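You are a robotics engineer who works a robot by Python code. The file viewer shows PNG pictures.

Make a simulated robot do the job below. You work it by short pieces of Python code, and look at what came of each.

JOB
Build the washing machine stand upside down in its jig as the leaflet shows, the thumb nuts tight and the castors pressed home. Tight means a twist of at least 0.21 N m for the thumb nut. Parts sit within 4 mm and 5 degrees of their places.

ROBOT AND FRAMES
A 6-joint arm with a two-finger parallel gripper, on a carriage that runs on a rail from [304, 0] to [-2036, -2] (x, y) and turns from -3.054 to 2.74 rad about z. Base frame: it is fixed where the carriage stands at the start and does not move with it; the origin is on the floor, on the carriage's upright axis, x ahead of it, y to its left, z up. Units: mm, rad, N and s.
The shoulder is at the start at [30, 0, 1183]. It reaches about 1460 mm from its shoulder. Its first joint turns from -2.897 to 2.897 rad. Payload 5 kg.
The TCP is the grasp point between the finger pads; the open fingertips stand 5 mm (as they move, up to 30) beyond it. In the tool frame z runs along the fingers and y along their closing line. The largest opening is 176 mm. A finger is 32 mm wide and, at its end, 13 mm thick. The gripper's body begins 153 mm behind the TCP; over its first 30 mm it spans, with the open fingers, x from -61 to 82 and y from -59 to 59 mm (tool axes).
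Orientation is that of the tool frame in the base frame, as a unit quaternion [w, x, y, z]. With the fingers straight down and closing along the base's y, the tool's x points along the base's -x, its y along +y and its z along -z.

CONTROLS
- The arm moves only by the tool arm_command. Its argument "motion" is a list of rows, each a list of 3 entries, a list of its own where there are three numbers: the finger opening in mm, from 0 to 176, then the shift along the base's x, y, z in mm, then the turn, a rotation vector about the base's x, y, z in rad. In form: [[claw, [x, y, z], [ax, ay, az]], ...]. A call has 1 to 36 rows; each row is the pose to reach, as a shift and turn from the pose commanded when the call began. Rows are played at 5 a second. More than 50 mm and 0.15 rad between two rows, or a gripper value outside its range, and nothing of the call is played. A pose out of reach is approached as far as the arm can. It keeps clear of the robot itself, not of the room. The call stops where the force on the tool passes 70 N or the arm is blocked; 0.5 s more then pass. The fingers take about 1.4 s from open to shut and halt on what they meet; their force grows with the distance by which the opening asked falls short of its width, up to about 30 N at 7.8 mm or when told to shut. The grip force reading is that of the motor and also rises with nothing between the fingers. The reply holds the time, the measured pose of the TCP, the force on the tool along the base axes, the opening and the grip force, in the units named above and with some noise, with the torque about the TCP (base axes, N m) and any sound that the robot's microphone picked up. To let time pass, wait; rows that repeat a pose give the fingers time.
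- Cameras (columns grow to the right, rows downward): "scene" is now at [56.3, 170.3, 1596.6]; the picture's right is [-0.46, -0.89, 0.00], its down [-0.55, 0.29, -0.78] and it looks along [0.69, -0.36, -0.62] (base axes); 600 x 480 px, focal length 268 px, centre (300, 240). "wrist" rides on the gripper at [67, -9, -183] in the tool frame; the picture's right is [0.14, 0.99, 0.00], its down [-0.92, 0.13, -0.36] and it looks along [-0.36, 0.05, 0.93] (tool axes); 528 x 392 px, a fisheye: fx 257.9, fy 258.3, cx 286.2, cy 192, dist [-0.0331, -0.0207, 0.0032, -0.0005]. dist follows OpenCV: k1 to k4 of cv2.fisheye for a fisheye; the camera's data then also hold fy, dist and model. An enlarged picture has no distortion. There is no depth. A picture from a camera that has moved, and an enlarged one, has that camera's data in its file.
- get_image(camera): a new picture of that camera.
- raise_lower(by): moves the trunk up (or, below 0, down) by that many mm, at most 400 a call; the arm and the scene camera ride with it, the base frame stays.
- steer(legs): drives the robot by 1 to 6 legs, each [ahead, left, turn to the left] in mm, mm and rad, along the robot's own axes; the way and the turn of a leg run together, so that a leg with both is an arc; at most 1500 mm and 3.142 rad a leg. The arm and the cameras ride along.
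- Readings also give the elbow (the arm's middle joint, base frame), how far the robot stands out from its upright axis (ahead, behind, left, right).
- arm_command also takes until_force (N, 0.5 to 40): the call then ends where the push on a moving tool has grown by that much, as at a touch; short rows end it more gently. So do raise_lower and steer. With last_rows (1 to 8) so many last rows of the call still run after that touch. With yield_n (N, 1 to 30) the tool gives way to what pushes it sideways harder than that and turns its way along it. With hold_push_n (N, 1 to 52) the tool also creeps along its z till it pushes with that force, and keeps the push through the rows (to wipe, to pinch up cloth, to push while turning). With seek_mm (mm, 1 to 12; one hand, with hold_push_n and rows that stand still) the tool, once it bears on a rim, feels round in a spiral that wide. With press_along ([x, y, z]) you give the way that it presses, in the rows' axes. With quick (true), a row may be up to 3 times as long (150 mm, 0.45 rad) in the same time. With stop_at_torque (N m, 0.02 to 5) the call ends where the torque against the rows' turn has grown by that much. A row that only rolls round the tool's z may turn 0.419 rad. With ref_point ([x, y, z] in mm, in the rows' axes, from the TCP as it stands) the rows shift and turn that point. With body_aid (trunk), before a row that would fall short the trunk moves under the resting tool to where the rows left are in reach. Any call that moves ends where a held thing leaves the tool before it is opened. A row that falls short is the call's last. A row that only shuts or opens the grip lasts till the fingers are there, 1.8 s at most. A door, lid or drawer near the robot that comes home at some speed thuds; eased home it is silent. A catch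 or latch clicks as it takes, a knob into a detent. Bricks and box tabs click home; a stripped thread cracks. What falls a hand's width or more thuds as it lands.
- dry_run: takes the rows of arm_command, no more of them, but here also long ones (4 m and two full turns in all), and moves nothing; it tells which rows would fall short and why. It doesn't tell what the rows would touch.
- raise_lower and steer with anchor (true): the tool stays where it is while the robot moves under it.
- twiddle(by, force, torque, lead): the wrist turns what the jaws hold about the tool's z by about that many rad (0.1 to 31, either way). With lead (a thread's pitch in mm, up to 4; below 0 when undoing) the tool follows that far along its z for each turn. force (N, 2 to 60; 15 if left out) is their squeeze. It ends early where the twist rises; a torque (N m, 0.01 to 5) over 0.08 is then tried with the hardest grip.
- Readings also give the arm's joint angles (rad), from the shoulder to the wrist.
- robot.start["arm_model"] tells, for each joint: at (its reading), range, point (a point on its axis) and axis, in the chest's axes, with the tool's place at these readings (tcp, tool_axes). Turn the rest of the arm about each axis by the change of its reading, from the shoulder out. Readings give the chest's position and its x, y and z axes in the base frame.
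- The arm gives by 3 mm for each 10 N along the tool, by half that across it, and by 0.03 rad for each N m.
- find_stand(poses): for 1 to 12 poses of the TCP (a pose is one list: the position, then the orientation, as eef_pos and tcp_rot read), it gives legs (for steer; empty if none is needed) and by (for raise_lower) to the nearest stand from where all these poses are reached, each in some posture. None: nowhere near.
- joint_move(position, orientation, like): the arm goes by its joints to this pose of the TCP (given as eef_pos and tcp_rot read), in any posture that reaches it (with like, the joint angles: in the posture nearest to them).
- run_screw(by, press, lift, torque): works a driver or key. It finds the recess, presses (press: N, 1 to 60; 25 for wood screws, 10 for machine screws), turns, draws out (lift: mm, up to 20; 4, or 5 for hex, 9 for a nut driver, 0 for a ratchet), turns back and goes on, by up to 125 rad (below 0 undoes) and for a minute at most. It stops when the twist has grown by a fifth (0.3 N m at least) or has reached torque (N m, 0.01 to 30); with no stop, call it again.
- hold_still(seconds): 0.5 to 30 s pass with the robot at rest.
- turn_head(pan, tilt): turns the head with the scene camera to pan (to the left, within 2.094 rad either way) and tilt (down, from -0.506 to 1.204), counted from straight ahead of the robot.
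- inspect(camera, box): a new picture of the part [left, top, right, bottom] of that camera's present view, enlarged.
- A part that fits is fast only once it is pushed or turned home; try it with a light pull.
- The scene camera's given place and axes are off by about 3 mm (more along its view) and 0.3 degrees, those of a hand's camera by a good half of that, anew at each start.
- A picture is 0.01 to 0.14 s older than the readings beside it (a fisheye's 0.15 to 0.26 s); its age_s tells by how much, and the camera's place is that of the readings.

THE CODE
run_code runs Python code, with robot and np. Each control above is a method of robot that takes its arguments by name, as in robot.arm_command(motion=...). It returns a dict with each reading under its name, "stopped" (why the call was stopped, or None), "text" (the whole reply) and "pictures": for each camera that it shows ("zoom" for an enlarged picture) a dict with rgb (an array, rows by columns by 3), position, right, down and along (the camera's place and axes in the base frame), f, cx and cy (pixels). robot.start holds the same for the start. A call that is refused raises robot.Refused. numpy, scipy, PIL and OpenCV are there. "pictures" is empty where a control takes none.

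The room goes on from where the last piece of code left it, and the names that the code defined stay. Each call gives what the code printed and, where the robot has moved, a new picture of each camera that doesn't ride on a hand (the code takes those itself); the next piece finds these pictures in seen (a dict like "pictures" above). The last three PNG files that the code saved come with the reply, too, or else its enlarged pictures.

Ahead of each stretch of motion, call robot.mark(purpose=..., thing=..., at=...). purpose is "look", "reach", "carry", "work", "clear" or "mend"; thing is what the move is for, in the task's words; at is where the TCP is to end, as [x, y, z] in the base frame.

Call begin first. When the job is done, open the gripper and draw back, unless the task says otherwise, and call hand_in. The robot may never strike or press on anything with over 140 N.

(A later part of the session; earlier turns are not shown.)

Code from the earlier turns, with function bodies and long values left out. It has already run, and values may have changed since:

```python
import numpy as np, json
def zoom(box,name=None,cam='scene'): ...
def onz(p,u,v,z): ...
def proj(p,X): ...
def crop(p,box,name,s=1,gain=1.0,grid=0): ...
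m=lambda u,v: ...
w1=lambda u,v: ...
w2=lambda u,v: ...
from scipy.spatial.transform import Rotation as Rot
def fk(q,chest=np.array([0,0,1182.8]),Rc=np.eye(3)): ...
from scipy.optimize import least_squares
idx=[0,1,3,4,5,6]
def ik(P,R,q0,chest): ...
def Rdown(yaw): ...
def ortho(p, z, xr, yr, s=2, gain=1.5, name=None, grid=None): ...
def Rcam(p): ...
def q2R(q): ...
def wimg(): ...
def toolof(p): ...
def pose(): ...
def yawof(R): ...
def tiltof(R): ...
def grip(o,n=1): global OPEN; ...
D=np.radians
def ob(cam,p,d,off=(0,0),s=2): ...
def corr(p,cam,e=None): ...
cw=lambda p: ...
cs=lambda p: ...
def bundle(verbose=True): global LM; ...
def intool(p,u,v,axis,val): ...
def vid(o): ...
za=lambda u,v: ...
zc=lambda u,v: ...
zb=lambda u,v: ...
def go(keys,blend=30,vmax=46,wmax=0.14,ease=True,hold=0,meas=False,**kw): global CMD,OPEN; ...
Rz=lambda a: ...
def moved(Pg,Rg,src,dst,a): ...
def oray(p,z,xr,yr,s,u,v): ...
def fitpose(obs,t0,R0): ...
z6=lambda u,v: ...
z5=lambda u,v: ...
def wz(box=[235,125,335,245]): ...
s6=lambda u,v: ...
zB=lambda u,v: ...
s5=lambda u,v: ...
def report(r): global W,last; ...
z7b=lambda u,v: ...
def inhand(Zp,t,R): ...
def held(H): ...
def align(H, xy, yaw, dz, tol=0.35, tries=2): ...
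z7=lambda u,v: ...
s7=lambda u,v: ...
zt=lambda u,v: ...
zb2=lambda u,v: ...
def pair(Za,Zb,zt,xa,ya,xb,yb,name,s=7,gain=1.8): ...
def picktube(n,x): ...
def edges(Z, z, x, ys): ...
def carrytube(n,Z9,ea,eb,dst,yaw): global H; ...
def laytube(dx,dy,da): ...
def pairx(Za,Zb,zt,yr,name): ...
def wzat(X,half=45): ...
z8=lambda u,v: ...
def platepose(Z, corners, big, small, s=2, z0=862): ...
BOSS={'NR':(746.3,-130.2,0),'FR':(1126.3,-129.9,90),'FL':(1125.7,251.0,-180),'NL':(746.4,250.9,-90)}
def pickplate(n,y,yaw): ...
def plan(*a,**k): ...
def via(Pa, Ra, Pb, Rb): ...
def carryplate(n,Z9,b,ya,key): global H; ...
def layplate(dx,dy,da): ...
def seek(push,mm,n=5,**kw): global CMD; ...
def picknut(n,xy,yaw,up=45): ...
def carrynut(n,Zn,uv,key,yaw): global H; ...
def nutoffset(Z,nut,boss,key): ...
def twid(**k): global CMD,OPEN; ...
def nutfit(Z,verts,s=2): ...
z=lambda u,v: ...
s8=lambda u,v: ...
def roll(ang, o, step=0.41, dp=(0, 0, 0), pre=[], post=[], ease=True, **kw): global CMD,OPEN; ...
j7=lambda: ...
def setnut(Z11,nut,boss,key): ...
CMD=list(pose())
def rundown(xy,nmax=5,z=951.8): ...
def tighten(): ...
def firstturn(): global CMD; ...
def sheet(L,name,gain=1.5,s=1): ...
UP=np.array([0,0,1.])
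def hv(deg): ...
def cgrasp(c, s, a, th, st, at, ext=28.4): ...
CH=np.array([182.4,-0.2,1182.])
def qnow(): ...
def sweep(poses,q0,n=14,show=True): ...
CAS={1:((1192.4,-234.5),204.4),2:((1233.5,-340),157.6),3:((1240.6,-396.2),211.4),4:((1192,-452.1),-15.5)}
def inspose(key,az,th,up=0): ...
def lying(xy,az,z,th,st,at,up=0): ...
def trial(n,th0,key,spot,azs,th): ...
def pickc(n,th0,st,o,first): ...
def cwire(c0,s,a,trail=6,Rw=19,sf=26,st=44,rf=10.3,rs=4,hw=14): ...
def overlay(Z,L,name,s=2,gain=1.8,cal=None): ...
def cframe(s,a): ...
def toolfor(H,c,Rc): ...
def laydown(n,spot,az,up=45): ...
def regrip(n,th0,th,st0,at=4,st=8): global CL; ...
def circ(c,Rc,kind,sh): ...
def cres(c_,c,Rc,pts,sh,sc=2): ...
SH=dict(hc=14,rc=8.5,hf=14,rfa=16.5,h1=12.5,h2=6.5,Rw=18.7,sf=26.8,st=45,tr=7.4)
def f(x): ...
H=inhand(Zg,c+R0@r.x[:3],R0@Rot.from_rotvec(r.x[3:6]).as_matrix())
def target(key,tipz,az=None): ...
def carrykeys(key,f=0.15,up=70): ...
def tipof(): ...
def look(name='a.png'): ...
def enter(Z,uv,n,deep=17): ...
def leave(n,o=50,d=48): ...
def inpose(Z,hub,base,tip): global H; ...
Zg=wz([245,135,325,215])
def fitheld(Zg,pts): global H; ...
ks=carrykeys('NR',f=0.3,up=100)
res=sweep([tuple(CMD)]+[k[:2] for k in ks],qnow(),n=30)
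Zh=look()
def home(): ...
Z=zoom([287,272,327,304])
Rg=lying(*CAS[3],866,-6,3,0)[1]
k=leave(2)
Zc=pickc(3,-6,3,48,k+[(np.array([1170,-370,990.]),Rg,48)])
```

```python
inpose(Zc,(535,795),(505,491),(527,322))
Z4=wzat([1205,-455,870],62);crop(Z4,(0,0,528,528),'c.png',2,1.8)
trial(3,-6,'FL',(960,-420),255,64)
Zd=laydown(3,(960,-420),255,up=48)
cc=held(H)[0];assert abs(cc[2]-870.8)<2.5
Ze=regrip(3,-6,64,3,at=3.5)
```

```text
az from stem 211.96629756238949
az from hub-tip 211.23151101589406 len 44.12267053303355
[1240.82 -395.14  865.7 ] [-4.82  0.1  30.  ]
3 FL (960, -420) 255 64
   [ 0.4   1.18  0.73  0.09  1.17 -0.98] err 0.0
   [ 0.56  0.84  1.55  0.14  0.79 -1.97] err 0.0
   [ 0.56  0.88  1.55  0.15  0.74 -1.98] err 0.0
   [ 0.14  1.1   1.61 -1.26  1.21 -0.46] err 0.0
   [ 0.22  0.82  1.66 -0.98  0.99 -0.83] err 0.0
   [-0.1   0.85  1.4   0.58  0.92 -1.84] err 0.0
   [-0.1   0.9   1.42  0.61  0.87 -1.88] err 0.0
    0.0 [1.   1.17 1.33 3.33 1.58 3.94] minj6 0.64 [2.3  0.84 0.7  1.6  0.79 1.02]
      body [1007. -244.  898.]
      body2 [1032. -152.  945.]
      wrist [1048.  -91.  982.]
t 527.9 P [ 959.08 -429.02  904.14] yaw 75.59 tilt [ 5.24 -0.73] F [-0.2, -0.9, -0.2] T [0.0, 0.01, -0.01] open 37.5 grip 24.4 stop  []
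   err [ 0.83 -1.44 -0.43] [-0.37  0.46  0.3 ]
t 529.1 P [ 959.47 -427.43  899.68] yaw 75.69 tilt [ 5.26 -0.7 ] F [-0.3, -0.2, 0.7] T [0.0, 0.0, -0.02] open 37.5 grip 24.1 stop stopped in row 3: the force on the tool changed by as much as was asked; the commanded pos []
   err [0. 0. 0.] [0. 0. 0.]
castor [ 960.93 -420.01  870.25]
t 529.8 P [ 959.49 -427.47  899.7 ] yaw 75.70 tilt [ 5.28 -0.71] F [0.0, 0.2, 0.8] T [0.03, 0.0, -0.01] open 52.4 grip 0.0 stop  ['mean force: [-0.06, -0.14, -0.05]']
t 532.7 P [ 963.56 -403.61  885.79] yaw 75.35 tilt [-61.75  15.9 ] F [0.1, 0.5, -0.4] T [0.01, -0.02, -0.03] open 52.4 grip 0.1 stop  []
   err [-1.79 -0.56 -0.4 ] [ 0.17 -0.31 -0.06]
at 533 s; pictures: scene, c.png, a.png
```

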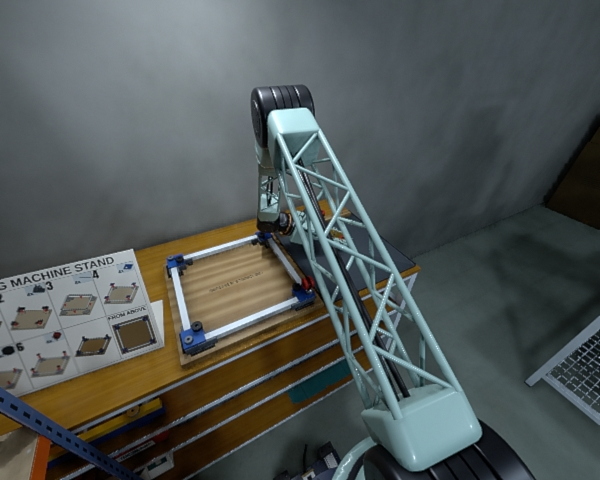

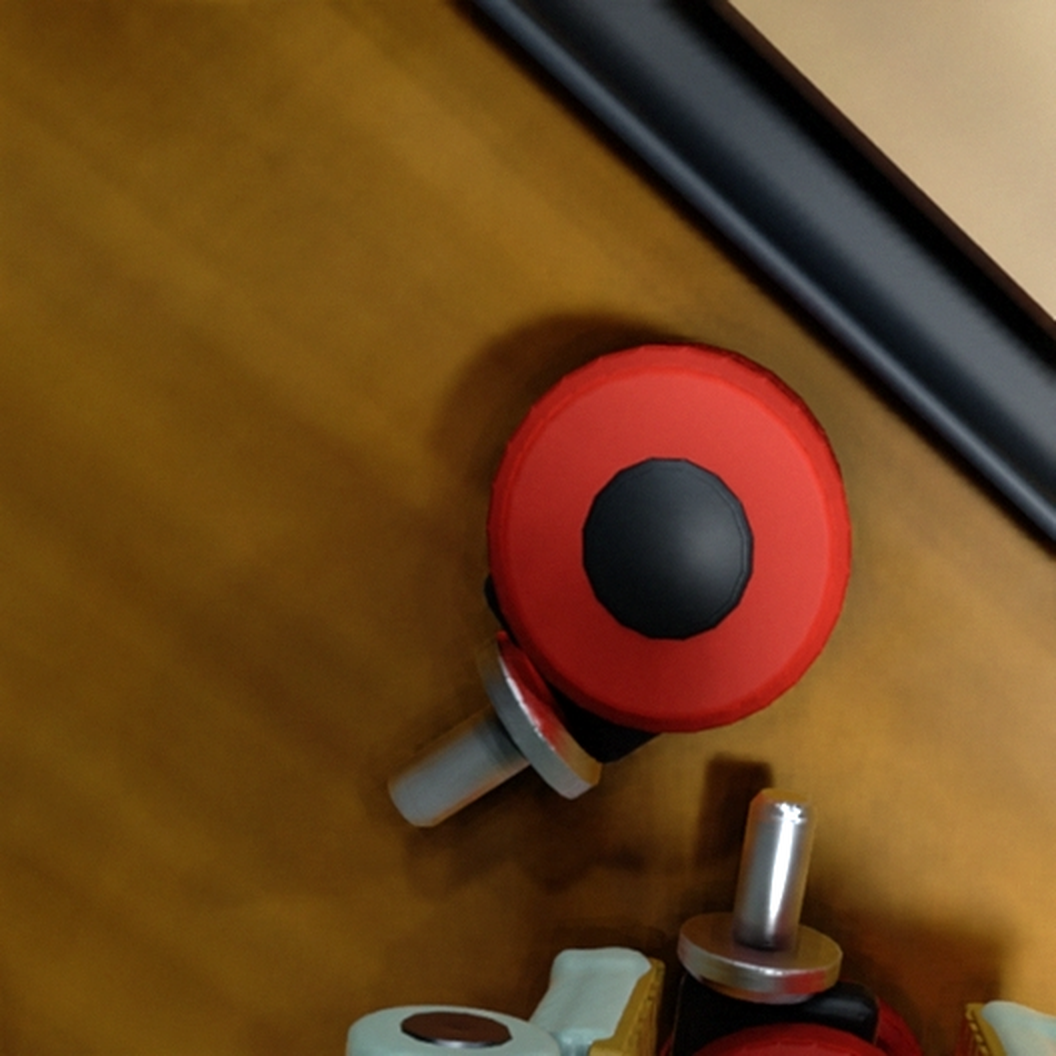

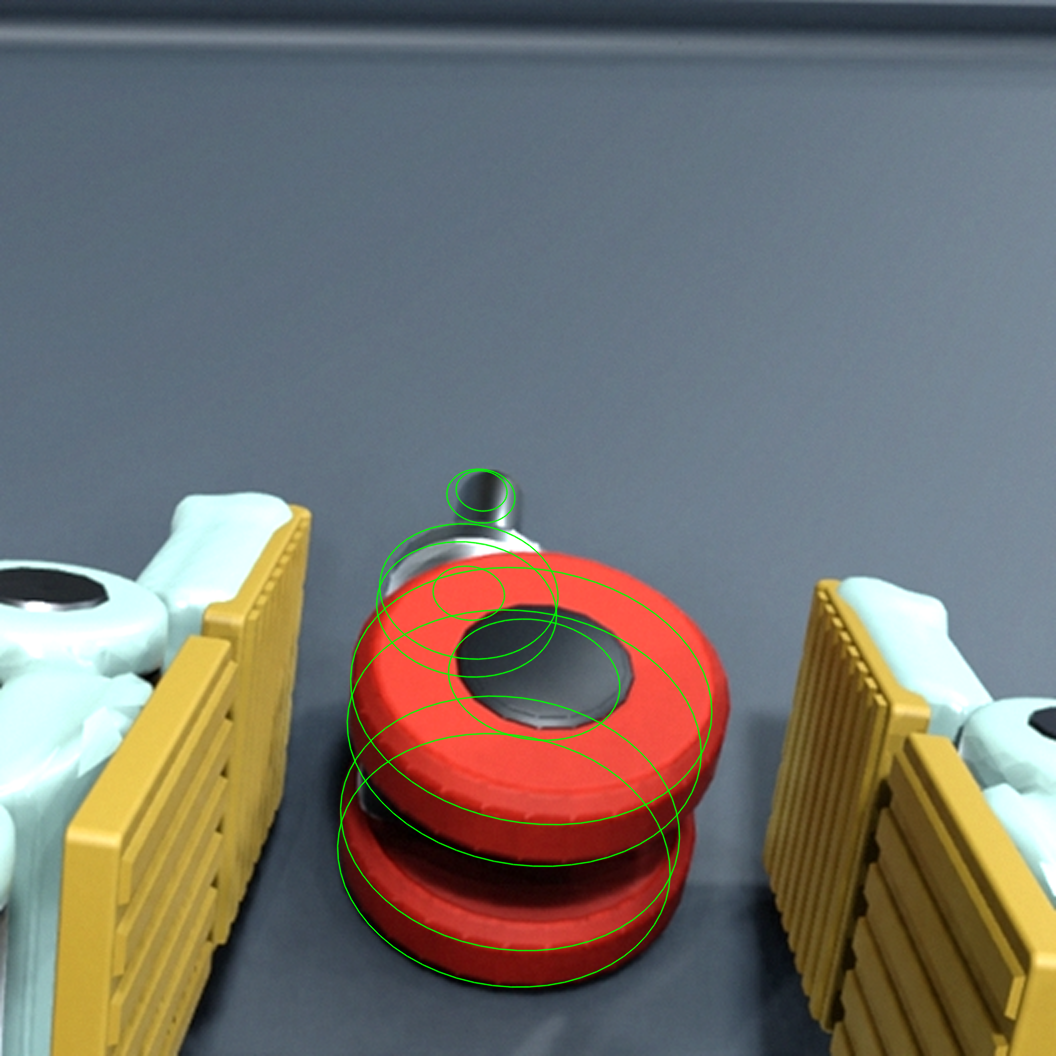

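```python
grip(27)
Zg=wz([245,135,325,215]);crop(Zg,(0,0,528,528),'b.png',2,1.8)
c4=cw(Z4);h4=onz(c4,668/2,548/2,880.3);t4=onz(c4,403/2,806/2,865.5);d=t4-h4
print(h4,t4,np.degrees(np.arctan2(d[1],d[0])-np.arctan2(7.4,44)),onz(c4,510/2,735/2,865.5))
print('rack edge',onz(c4,730/2,0,877),onz(c4,1055/2,318/2,877),'rim',onz(c4,450/2,0,860),onz(c4,1055/2,560/2,860))
```

```text
t 533.4 P [ 963.42 -403.61  885.7 ] yaw 75.35 tilt [-61.75  15.91] F [0.6, -0.1, 0.0] T [0.02, -0.02, 0.0] open 38.3 grip 28.4 stop  ['mean force: [0.2, 0.08, -0.01]']
[1192.15 -451.38  880.3 ] [1236.73 -457.78  865.5 ] -17.70657888583875 [1221.93 -452.84  865.5 ]
rack edge [1151.44 -475.89  877.  ] [1151.46 -435.    877.  ] rim [1167.91 -499.45  860.  ] [1167.98 -416.51  860.  ]
at 533 s; pictures: scene, b.png
```

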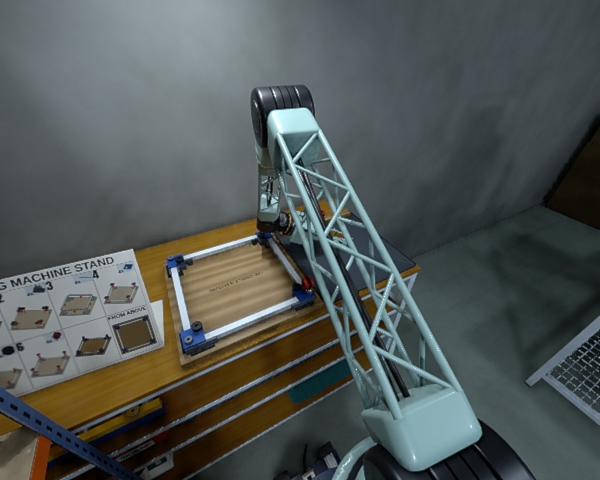

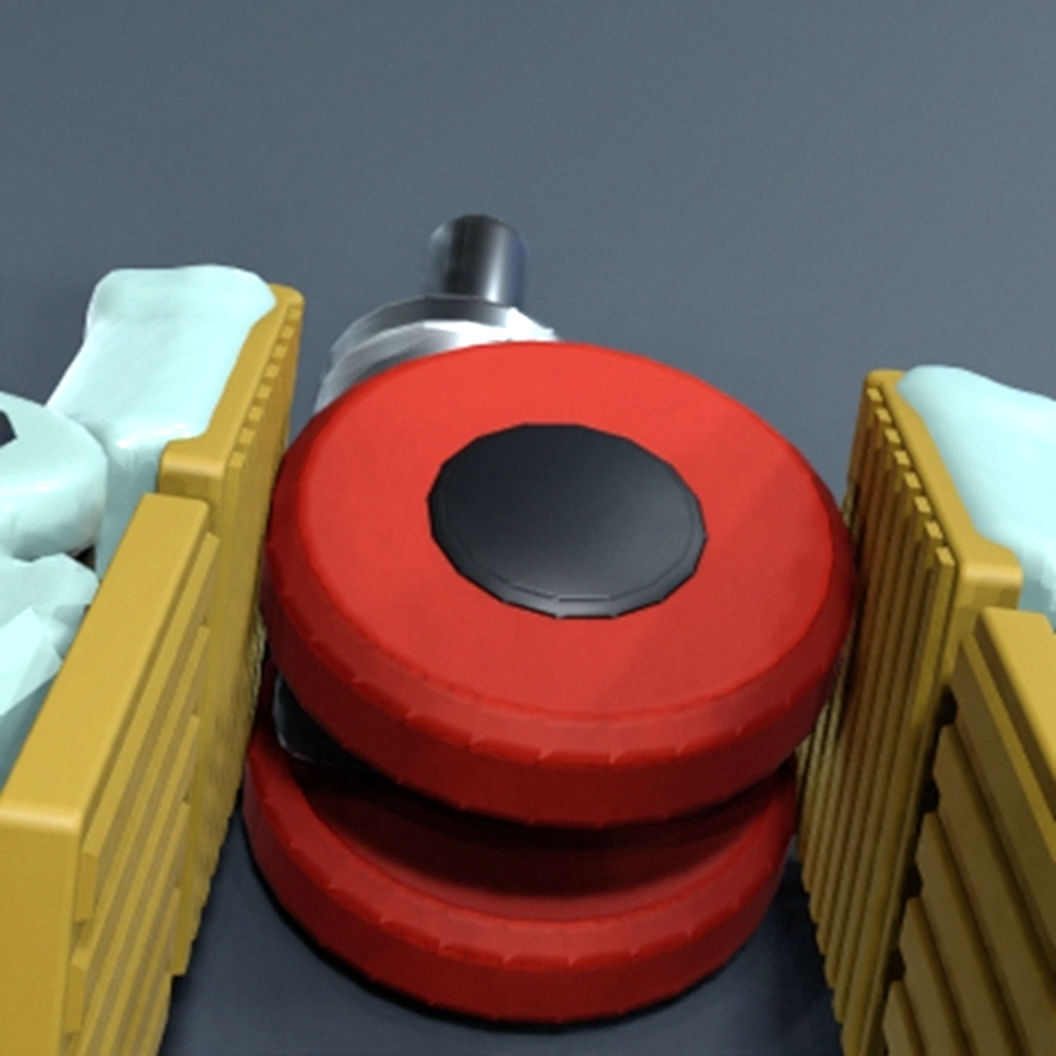

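```python
CL=(np.array([*CL[0][:2],871.3]),CL[1])
fitheld(Zg,{'cap':[(429,498),(706,535),(560,423),(590,618),(465,440),(675,595),(655,447),(478,585)],
'face':[(305,490),(832,555),(590,714),(400,662),(760,668)],'t1':[(590,762),(480,743),(405,712),(690,752),(770,715)],
't2':[(590,828),(490,814),(400,780),(700,812)],'b2':[(570,966),(460,953),(660,952),(380,918)],'b1':[(550,1023),(440,1008),(660,1008)],
'fl':[(450,295),(400,301),(350,326),(510,308)],'tip':[(476,214),(442,226),(510,226)]})
ks=carrykeys('FL',f=0.15,up=105);res=sweep([tuple(CMD)]+[k[:2] for k in ks],qnow(),n=30);print(res[1:])
assert res[1]<1 and res[3]>0.15
robot.mark(purpose='carry',thing='castor 3',at=ks[-1][0].round().tolist())
go(ks,blend=30,hold=2)
Zh=look()
```

```text
[ 0.04 -1.85  0.76] [ 0.01  1.08 -0.03] 0.021257553948366467 rms 0.1636036643673372
[-5.83  0.18 21.31]
   [ 0.14  1.08  1.62 -1.26  1.21 -0.47] err 0.0
   [ 0.19  0.87  1.67 -1.1   1.05 -0.74] err 0.0
   [-0.1   0.84  1.4   0.56  0.93 -1.81] err 0.0
   [-0.1   0.87  1.42  0.58  0.89 -1.84] err 0.0
(np.float64(1.0370295971570522e-12), array([0.34, 0.45, 0.35, 1.84, 0.39, 1.38]), np.float64(0.889333746250622), array([2.68, 0.97, 0.9 , 1.59, 0.79, 1.16]))
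t 538.5 P [1117.08  235.91  987.  ] yaw 89.32 tilt [25.33 -0.48] F [-0.3, 0.5, 0.0] T [0.0, -0.05, -0.01] open 38.3 grip 28.2 stop  ['mean force: [0.26, -0.15, -0.7]']
   err [-1.35 -0.76 -0.81] [ 0.17 -0.21 -0.44]
tip [1124.69  250.37  925.26] stem tilt [0.21 0.17]
at 539 s; pictures: scene, a.png
```

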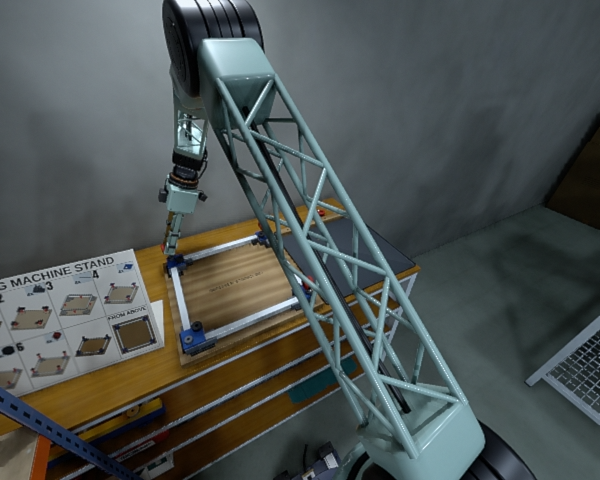

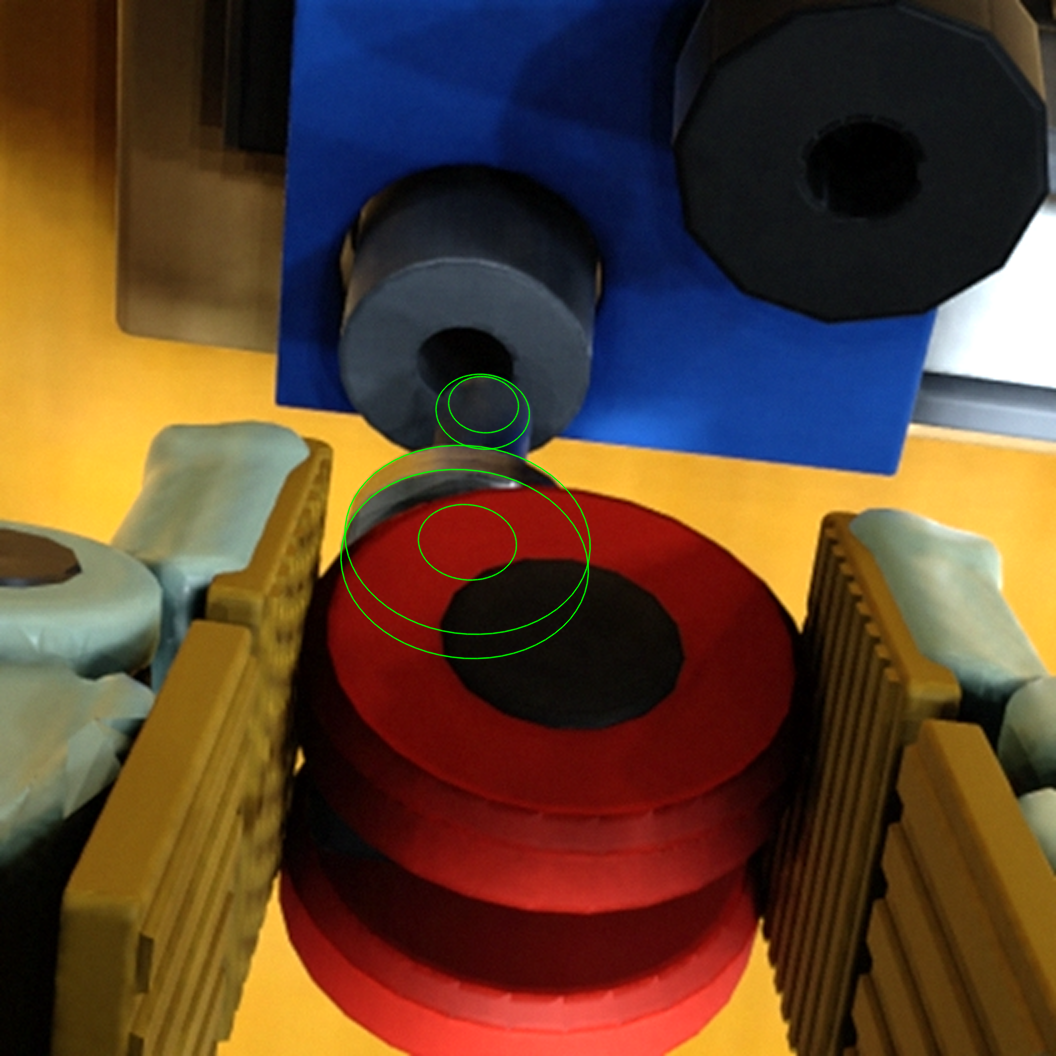

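```python
Zi=enter(Zh,(466,364),3,deep=16)
if tipof()[2]<911: Zi=home()
Z=zoom([155,240,195,272]);crop(Z,(0,0,600,480),'b.png',1.7,2.2)
```

```text
hole [1126.64  250.3   920.  ] d [ 1.95 -0.06 -5.26]
t 540.5 P [1119.48  235.24  965.05] yaw 89.46 tilt [25.27 -0.43] F [-1.1, -2.3, -0.5] T [0.05, -0.19, -0.02] open 38.3 grip 27.5 stop  ['heard: snap']
   err [-0.89 -1.36 -1.5 ] [ 0.11 -0.23 -0.3 ]
tip [1127.08  249.65  903.3 ] stem tilt [0.23 0.11]
t 542.5 P [1118.58  235.6   964.92] yaw 89.52 tilt [25.59 -0.46] F [-2.4, -0.1, 2.0] T [0.13, -0.01, 0.01] open 38.3 grip 28.0 stop stopped in row 7: the force on the tool changed by as much as was asked; the commanded pos []
   err [0. 0. 0.] [0. 0. 0.]
sank 0.036496532821161054
tip [1126.22  250.36  903.26] stem tilt [0.29 0.43]
at 542 s; pictures: scene, a.png, b.png
```

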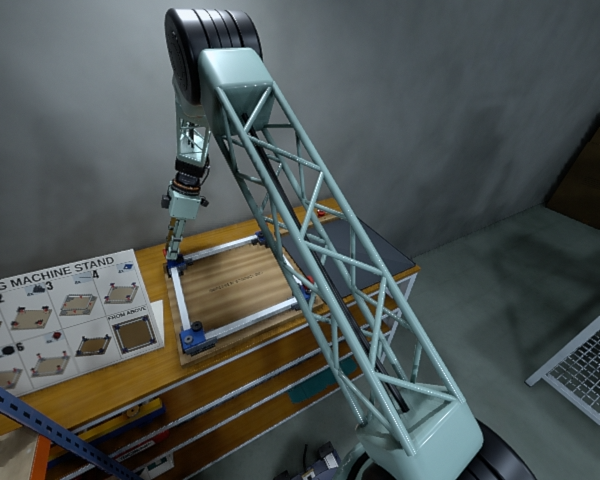

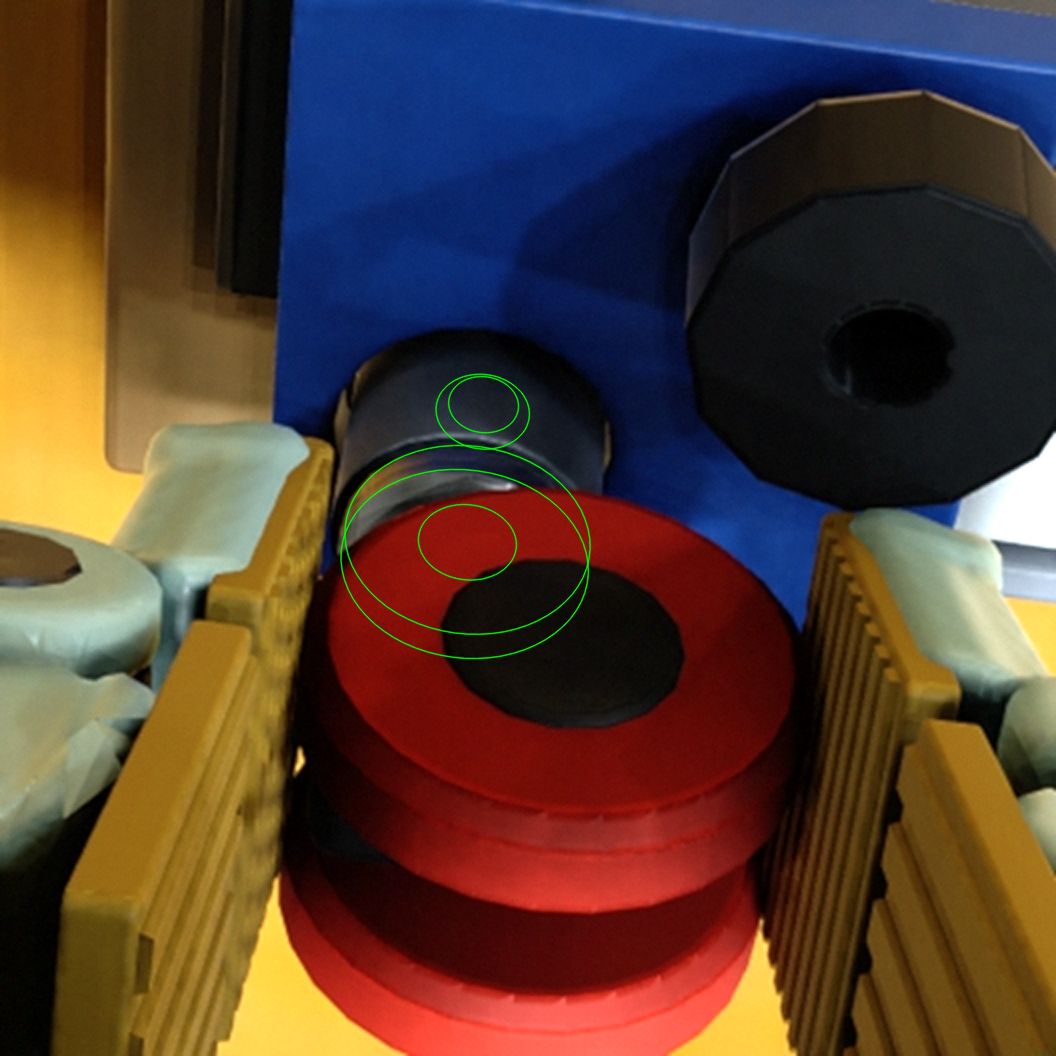

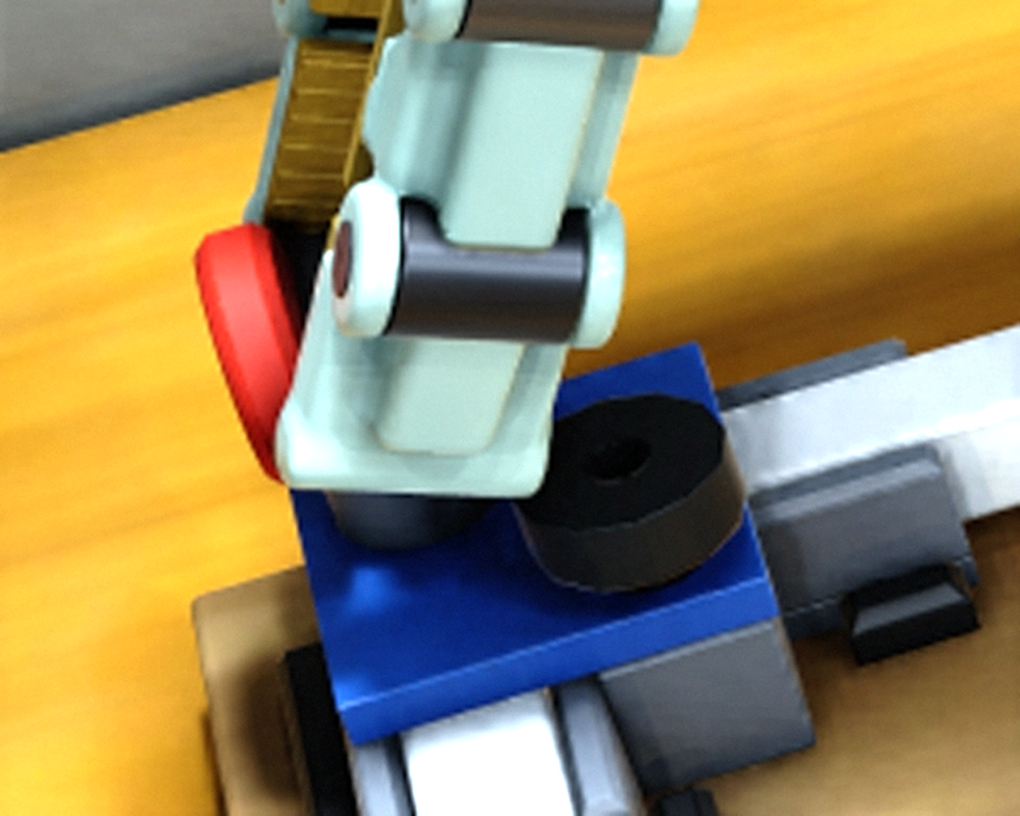

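```python
CAS[4]=((1192.15,-451.4),-17.7)
FL_=np.diag([-1.,-1,1])
def flip(pr): return pr[0],pr[1]@FL_
def st_at(th,s0,h): return s0+16*np.cos(D(th)),h-14.7+16*np.sin(D(th))
for ch in (182.4,60,-20):
  CH[0]=ch
  for th in (25,30,35,40,44):
    st,at=st_at(th,-2,3.5);g=flip(lying(*CAS[4],865.7,th,st,at))
    qa,e=ik(*g,[0.4,0.8,0,1.6,0,0.3,0],CH);qb,e2=ik(*g,[0.4,0.8,0,1.6,0,-0.3,0],CH)
    a=hv(0);c=np.array([*BOSS['NL'][:2],946.8])+7.4*np.cross(-UP,a);i=flip(cgrasp(c,-UP,a,th,st,at))
    qi,e3=ik(*i,[-0.3,1,0,1.4,0,1.5,0],CH)
    print(ch,th,np.round(qa[idx],2),round(e),np.round(qb[idx],2),round(e2),'| ins',np.round(qi[idx],2),round(e3))
CH[0]=182.4
for th in (60,66):
    qi,e=ik(*inspose('NL',0,th),[-0.3,1,0,1.4,0,1,-2.7],CH);print('F',th,np.round(qi[idx],2),e)
```

```text
182.4 25 [ 0.45  1.01  1.34  0.17  0.36 -0.29] 0 [ 0.45  1.01  1.34  0.17  0.36 -0.29] 0 | ins [-0.28  1.07  1.48  0.25  1.7   0.15] 0
182.4 30 [ 0.45  0.99  1.43  0.35  0.21 -0.47] 0 [ 0.45  0.99  1.43  0.35  0.21 -0.47] 0 | ins [-0.28  1.02  1.52  0.24  1.62  0.16] 0
182.4 35 [ 0.46  0.98  1.51  1.1   0.1  -1.22] 0 [ 0.46  0.98  1.51 -2.04 -0.1   1.91] 0 | ins [-0.29  0.98  1.57  0.23  1.53  0.16] 0
182.4 40 [ 0.46  0.97  1.59 -0.73 -0.15  0.61] 0 [ 0.46  0.97  1.59 -0.73 -0.15  0.61] 0 | ins [-0.29  0.93  1.62  0.22  1.44  0.16] 0
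182.4 44 [ 0.47  0.98  1.64 -0.44 -0.26  0.32] 0 [ 0.47  0.98  1.64 -0.44 -0.26  0.32] 0 | ins [-0.3   0.89  1.67  0.22  1.37  0.17] 0
60 25 [ 0.4   1.19  0.9   0.07  0.62 -0.14] 0 [ 0.4   1.19  0.9   0.07  0.62 -0.14] 0 | ins [-0.24  1.22  1.07  0.24  1.97  0.2 ] 0
60 30 [ 0.4   1.15  1.03  0.11  0.44 -0.18] 0 [ 0.4   1.15  1.03  0.11  0.44 -0.18] 0 | ins [-0.25  1.17  1.13  0.22  1.87  0.19] 0
60 35 [ 0.4   1.12  1.14  0.2   0.28 -0.27] 0 [ 0.4   1.12  1.14  0.2   0.28 -0.27] 0 | ins [-0.25  1.12  1.19  0.21  1.77  0.19] 0
60 40 [ 0.41  1.1   1.24  0.53  0.13 -0.6 ] 0 [ 0.41  1.1   1.24  0.53  0.13 -0.6 ] 0 | ins [-0.26  1.06  1.26  0.2   1.67  0.19] 0
60 44 [ 0.41  1.09  1.3  -1.31 -0.07  1.23] 0 [ 0.41  1.09  1.3  -1.31 -0.07  1.23] 0 | ins [-0.26  1.02  1.31  0.19  1.59  0.19] 0
-20 25 [ 0.37  1.5   0.16  0.03  1.04 -0.07] 1 [ 0.37  1.5   0.16  0.03  1.04 -0.07] 1 | ins [-0.22  1.27  0.88  0.24  2.01  0.22] 35
-20 30 [ 0.37  1.32  0.61  0.05  0.69 -0.09] 0 [ 0.37  1.32  0.61  0.05  0.69 -0.09] 0 | ins [-0.23  1.27  0.85  0.23  2.01  0.22] 15
-20 35 [ 0.37  1.26  0.79  0.08  0.48 -0.13] 0 [ 0.37  1.26  0.79  0.08  0.48 -0.13] 0 | ins [-0.23  1.25  0.85  0.21  1.98  0.22] 0
-20 40 [ 0.38  1.22  0.93  0.15  0.3  -0.19] 0 [ 0.38  1.22  0.93  0.15  0.3  -0.19] 0 | ins [-0.24  1.19  0.95  0.19  1.86  0.21] 0
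-20 44 [ 0.38  1.2   1.02  0.3   0.16 -0.35] 0 [ 0.38  1.2   1.02  0.3   0.16 -0.35] 0 | ins [-0.24  1.14  1.02  0.18  1.77  0.2 ] 0
F 60 [-0.33  0.75  1.85  0.19  1.05 -2.95] 2.6187506689144767e-13
F 66 [-0.34  0.7   1.92  0.17  0.93 -2.93] 1.4177271561895094e-10
at 542 s; pictures: none, as the robot has not moved
```

```python
th=30;st,at=st_at(th,-4.2,3.3);Pg,Rg=flip(lying(*CAS[4],865.7,th,st,at));print(Pg,st,at)
p1=CMD[0]-CMD[1][:,2]*52
rv=Rot.from_matrix(Rg@CMD[1].T).as_rotvec();Rm=Rot.from_rotvec(rv*0.7).as_matrix()@CMD[1]
ks=[(p1,CMD[1],None,22),(np.array([1085,-200,1032.]),Rm,50),(Pg-Rg[:,2]*70,Rg,48),(Pg-Rg[:,2]*12,Rg,None,18),(Pg,Rg,None,7)]
res=sweep([tuple(CMD)]+[k[:2] for k in ks],qnow(),n=30);print(res[1:])
assert res[1]<1 and res[3]>0.17
robot.mark(purpose='clear',thing='castor 3',at=p1.round().tolist());grip(50)
robot.mark(purpose='reach',thing='castor 4',at=Pg.round().tolist())
go(ks,blend=22,hold=1)
CL=(np.array([*CAS[4][0],866.6]),hv(CAS[4][1]))
Ze=wzat(CL[0]+10*CL[1],55);overlay(Ze,cwire(CL[0]-[0,0,1],CL[1],UP),'a.png')
```

```text
[1187.82 -450.02  886.9 ] 9.656406460551018 -3.3999999999999995
   [-0.08  0.85  1.42  0.57  0.92 -1.85] err 0.0
   [ 0.32  0.66  1.83  0.88  0.33 -1.37] err 0.0
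   [ 0.46  0.88  1.54  0.36  0.22 -0.48] err 0.0
   [ 0.46  0.97  1.46  0.36  0.21 -0.48] err 0.0
   [ 0.45  0.99  1.44  0.36  0.21 -0.48] err 0.0
(np.float64(1.1060984901690382e-12), array([0.57, 0.57, 0.81, 0.88, 0.77, 1.4 ]), np.float64(0.2072935654323091), array([2.4 , 1.07, 0.73, 1.98, 1.09, 1.13]))
t 543.0 P [1119.45  237.19  963.53] yaw 89.55 tilt [25.25 -0.26] F [-0.5, 0.0, 0.3] T [0.05, -0.02, 0.0] open 49.6 grip 0.1 stop  ['mean force: [-0.93, -0.04, 0.72]']
t 548.3 P [1187.32 -450.74  884.35] yaw -17.70 tilt [ -8.91 -28.33] F [-0.2, -0.2, -0.6] T [0.0, 0.01, -0.02] open 49.2 grip 0.0 stop  []
   err [-0.5  -0.72 -2.55] [ 0.21  0.25 -0.  ]
at 548 s; pictures: scene, a.png
```

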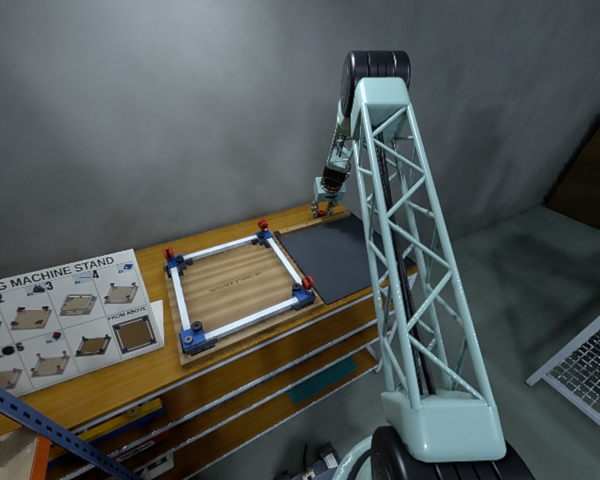

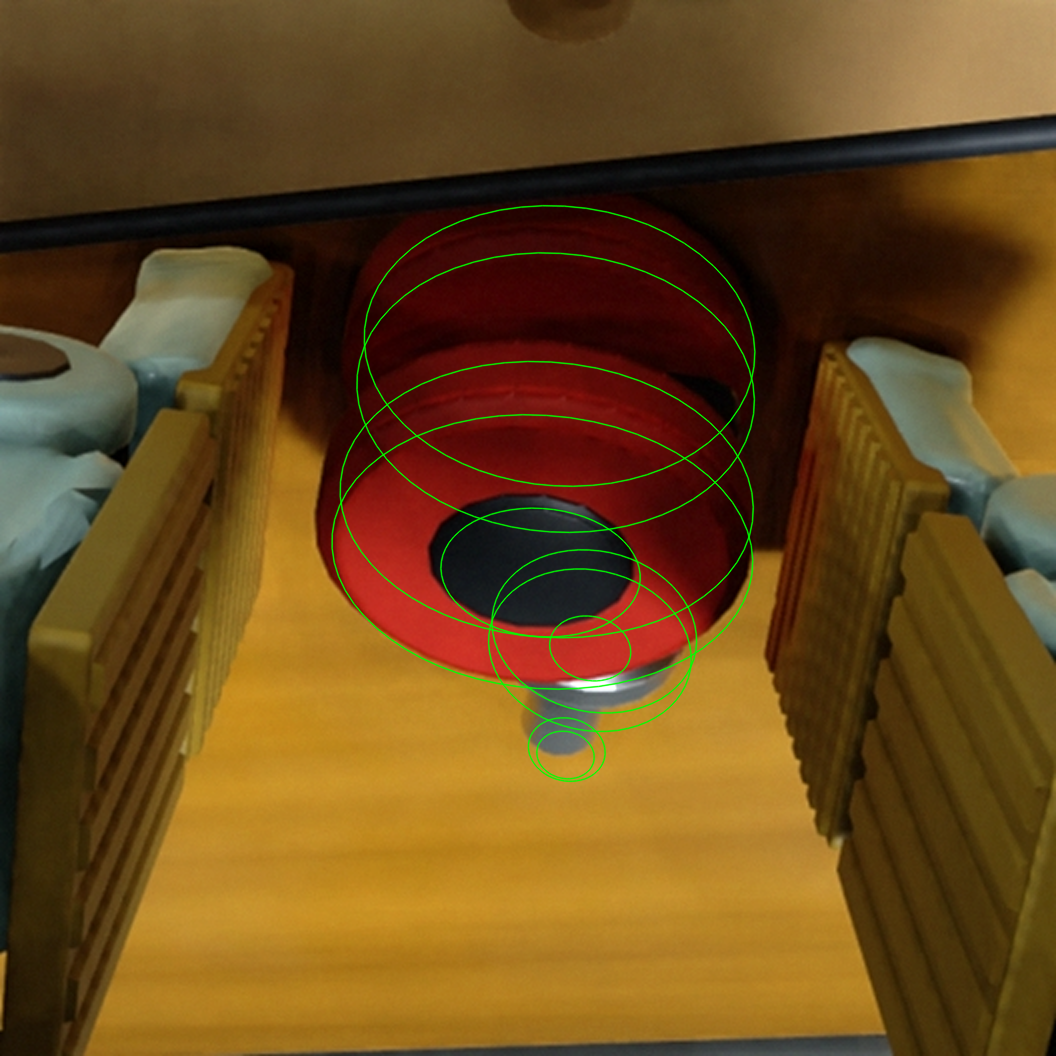

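```python
grip(27)
Zg=wzat(CL[0]+10*CL[1],40);crop(Zg,(0,0,528,528),'b.png',2,2.6)
```

```text
t 549.1 P [1187.36 -450.65  884.49] yaw -17.70 tilt [ -8.92 -28.34] F [-0.3, -0.6, 0.6] T [0.01, 0.01, 0.01] open 38.1 grip 29.4 stop  ['mean force: [0.26, 0.03, 0.24]']
at 549 s; pictures: scene, b.png
```

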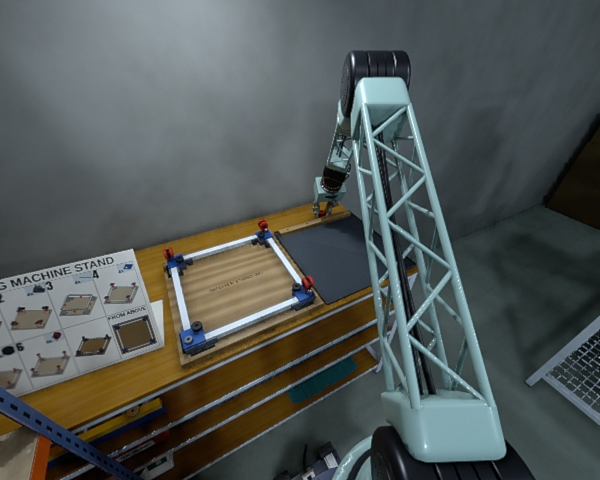

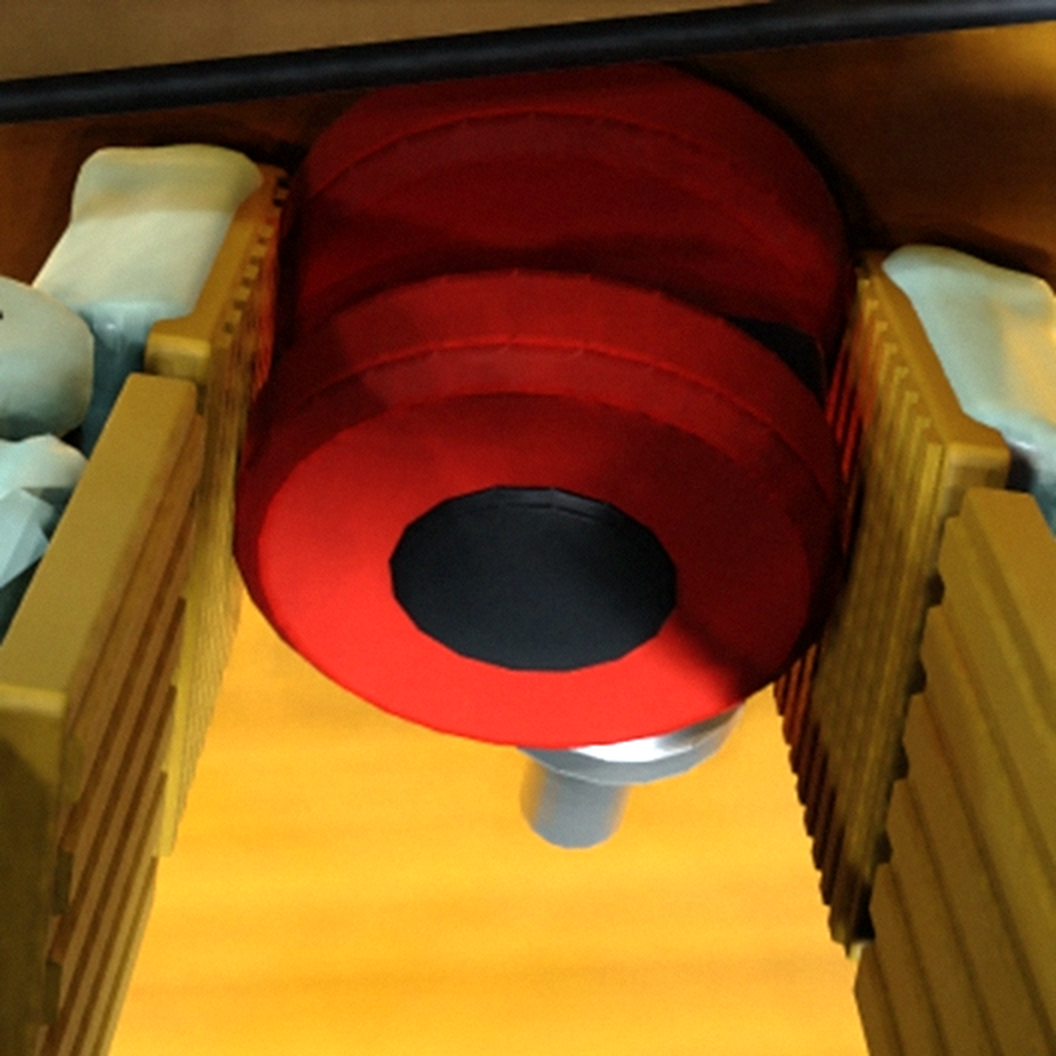

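```python
CL=(np.array([*CAS[4][0],866.0]),hv(CAS[4][1]))
fitheld(Zg,{'cap':[(390,570),(678,592),(530,486),(545,671),(440,503),(630,650),(630,517),(440,645)],
'face':[(258,550),(810,580),(530,393),(340,432),(720,447)],'t1':[(520,341),(410,356),(330,390),(630,353),(720,390)],
't2':[(520,270),(420,282),(660,292)],'b2':[(540,112),(430,126),(660,135),(350,165)],
'fl':[(620,785),(570,777),(690,768),(730,735)],'tip':[(575,848),(540,836),(610,834)]})
Ph,Rh=target('NL',902.5)
print('finger edge at home',[np.round(Ph+Rh@[-16,0,z]-[BOSS['NL'][0],0,0],1)[[0,2]] for z in (28.4,18,10,0)])
ks=carrykeys('NL',f=0.2,up=115);res=sweep([tuple(CMD)]+[k[:2] for k in ks],qnow(),n=30);print(res[1:])
assert res[1]<1 and res[3]>0.15
robot.mark(purpose='carry',thing='castor 4',at=ks[-1][0].round().tolist())
go(ks,blend=30,hold=2)
def look(name='a.png'):
    Z=wzat(tipof()+[0,0,8],45);c,Rc=held(H);overlay(Z,cwire(c,Rc[:,0],Rc[:,2])[5:],name,gain=2);print('tip',tipof(),'stem tilt',np.degrees(Rc[:2,0]));return Z
Zh=look()
```

```text
[-0.61 -0.79 -0.52] [-0.27  0.91 -0.19] 0.019813892575490703 rms 0.14127962671713265
[ 6.28 -0.09 19.45]
finger edge at home [array([  3.7, 923.8]), array([ 12.6, 929.1]), array([ 19.5, 933.1]), array([ 28.1, 938.2])]
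   [ 0.45  0.97  1.44  0.34  0.22 -0.45] err 0.0
   [ 0.43  0.98  1.07  0.    0.87 -0.18] err 0.0
   [-0.28  0.94  1.54  0.25  1.67  0.17] err 0.0
   [-0.28  0.99  1.54  0.25  1.63  0.16] err 0.0
(np.float64(7.757254564003804e-13), array([0.73, 0.33, 0.85, 0.77, 1.51, 0.67]), np.float64(0.20776793151753126), array([2.41, 1.07, 1.02, 2.5 , 0.34, 2.52]))
t 554.8 P [768.23 243.38 973.49] yaw -0.79 tilt [ 0.81 59.47] F [-0.7, 0.1, -1.4] T [-0.02, -0.01, -0.01] open 38.1 grip 29.8 stop  ['mean force: [0.37, 0.23, -0.8]']
   err [ 1.89 -0.05 -2.01] [-0.2  0.1 -0.4]
tip [748.26 250.81 924.  ] stem tilt [-0.1 -0.2]
at 555 s; pictures: scene, a.png
```

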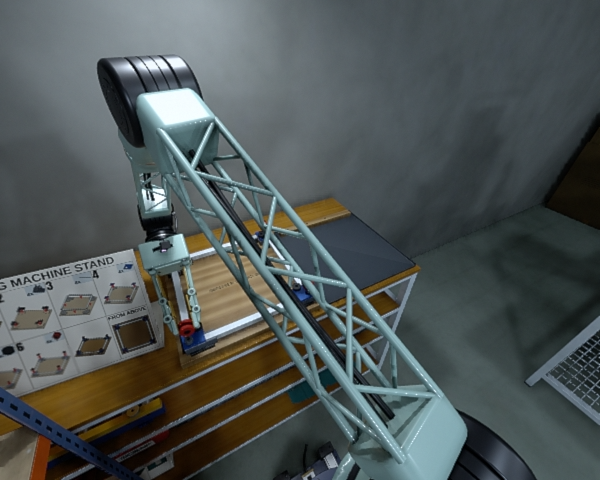

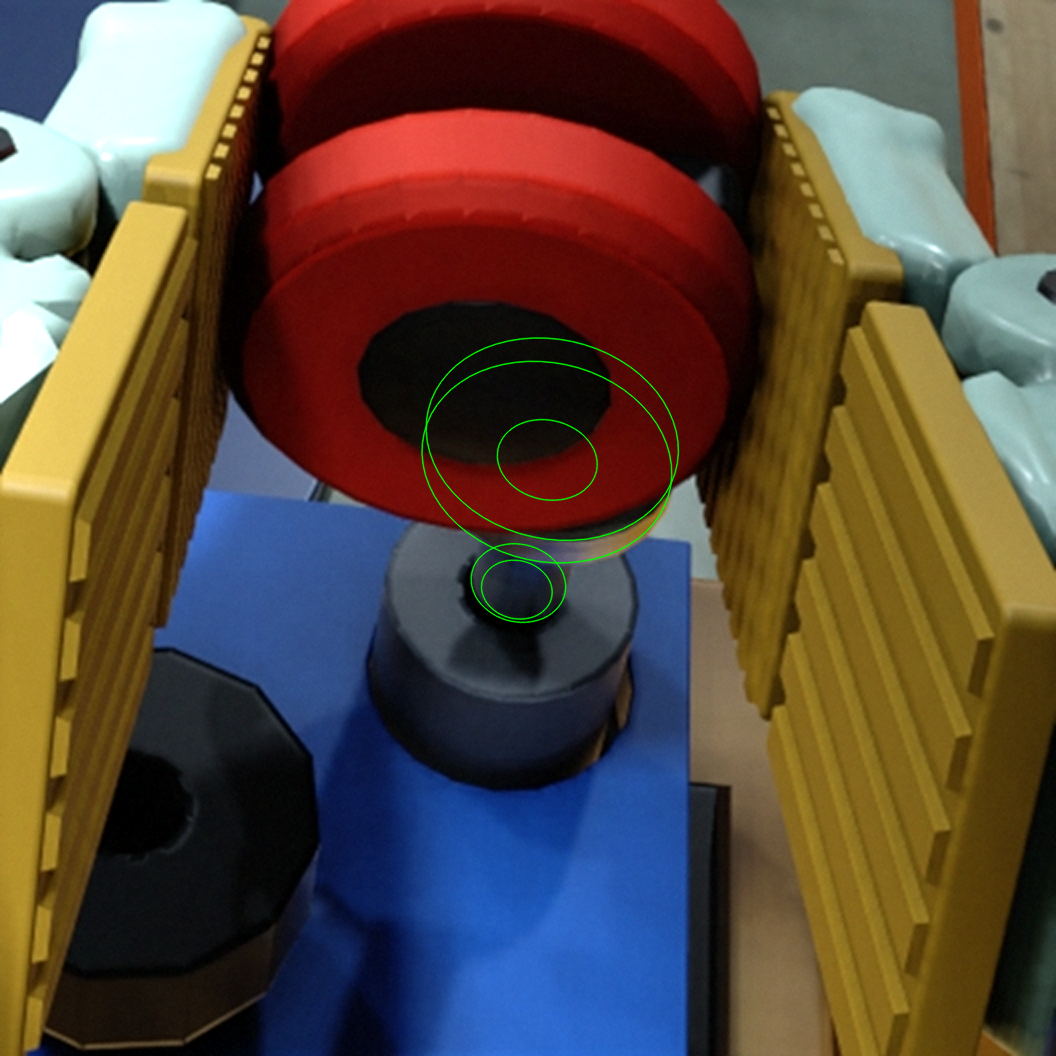

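```python
ch=cw(Zh);P_=np.array([onz(ch,u/2,v/2,920)[:2] for u,v in [(385,585),(637,608),(510,697),(440,679),(590,679),(412,523),(400,640),(622,648)]])
r=least_squares(lambda x:np.linalg.norm(P_-x[:2],axis=1)-x[2],[746,251,10.7]);print(r.x,r.fun)
uv=proj(ch,[r.x[0],r.x[1],920])[0]*2;print(uv)
Zi=enter(Zh,uv,4,deep=16)
if tipof()[2]<911: Zi=home()
Z=zoom([168,316,216,354]);crop(Z,(0,0,600,475),'b.png',1.7,2.2)
```

```text
[745.78 250.6   10.85] [-0.1   0.18 -0.19  0.22 -0.12 -0.07  0.12 -0.05]
[509.91 592.05]
hole [745.78 250.6  920.  ] d [-2.48 -0.21 -4.  ]
t 556.2 P [766.12 243.16 968.57] yaw -0.86 tilt [ 0.79 59.51] F [0.3, -0.5, -0.3] T [-0.05, -0.02, -0.01] open 38.1 grip 29.3 stop stopped in row 4: the force on the tool changed by as much as was asked; the commanded pos []
   err [0. 0. 0.] [0. 0. 0.]
tip [746.12 250.52 919.08] stem tilt [-0.14 -0.3 ]
at 556 s; pictures: scene, a.png, b.png
```

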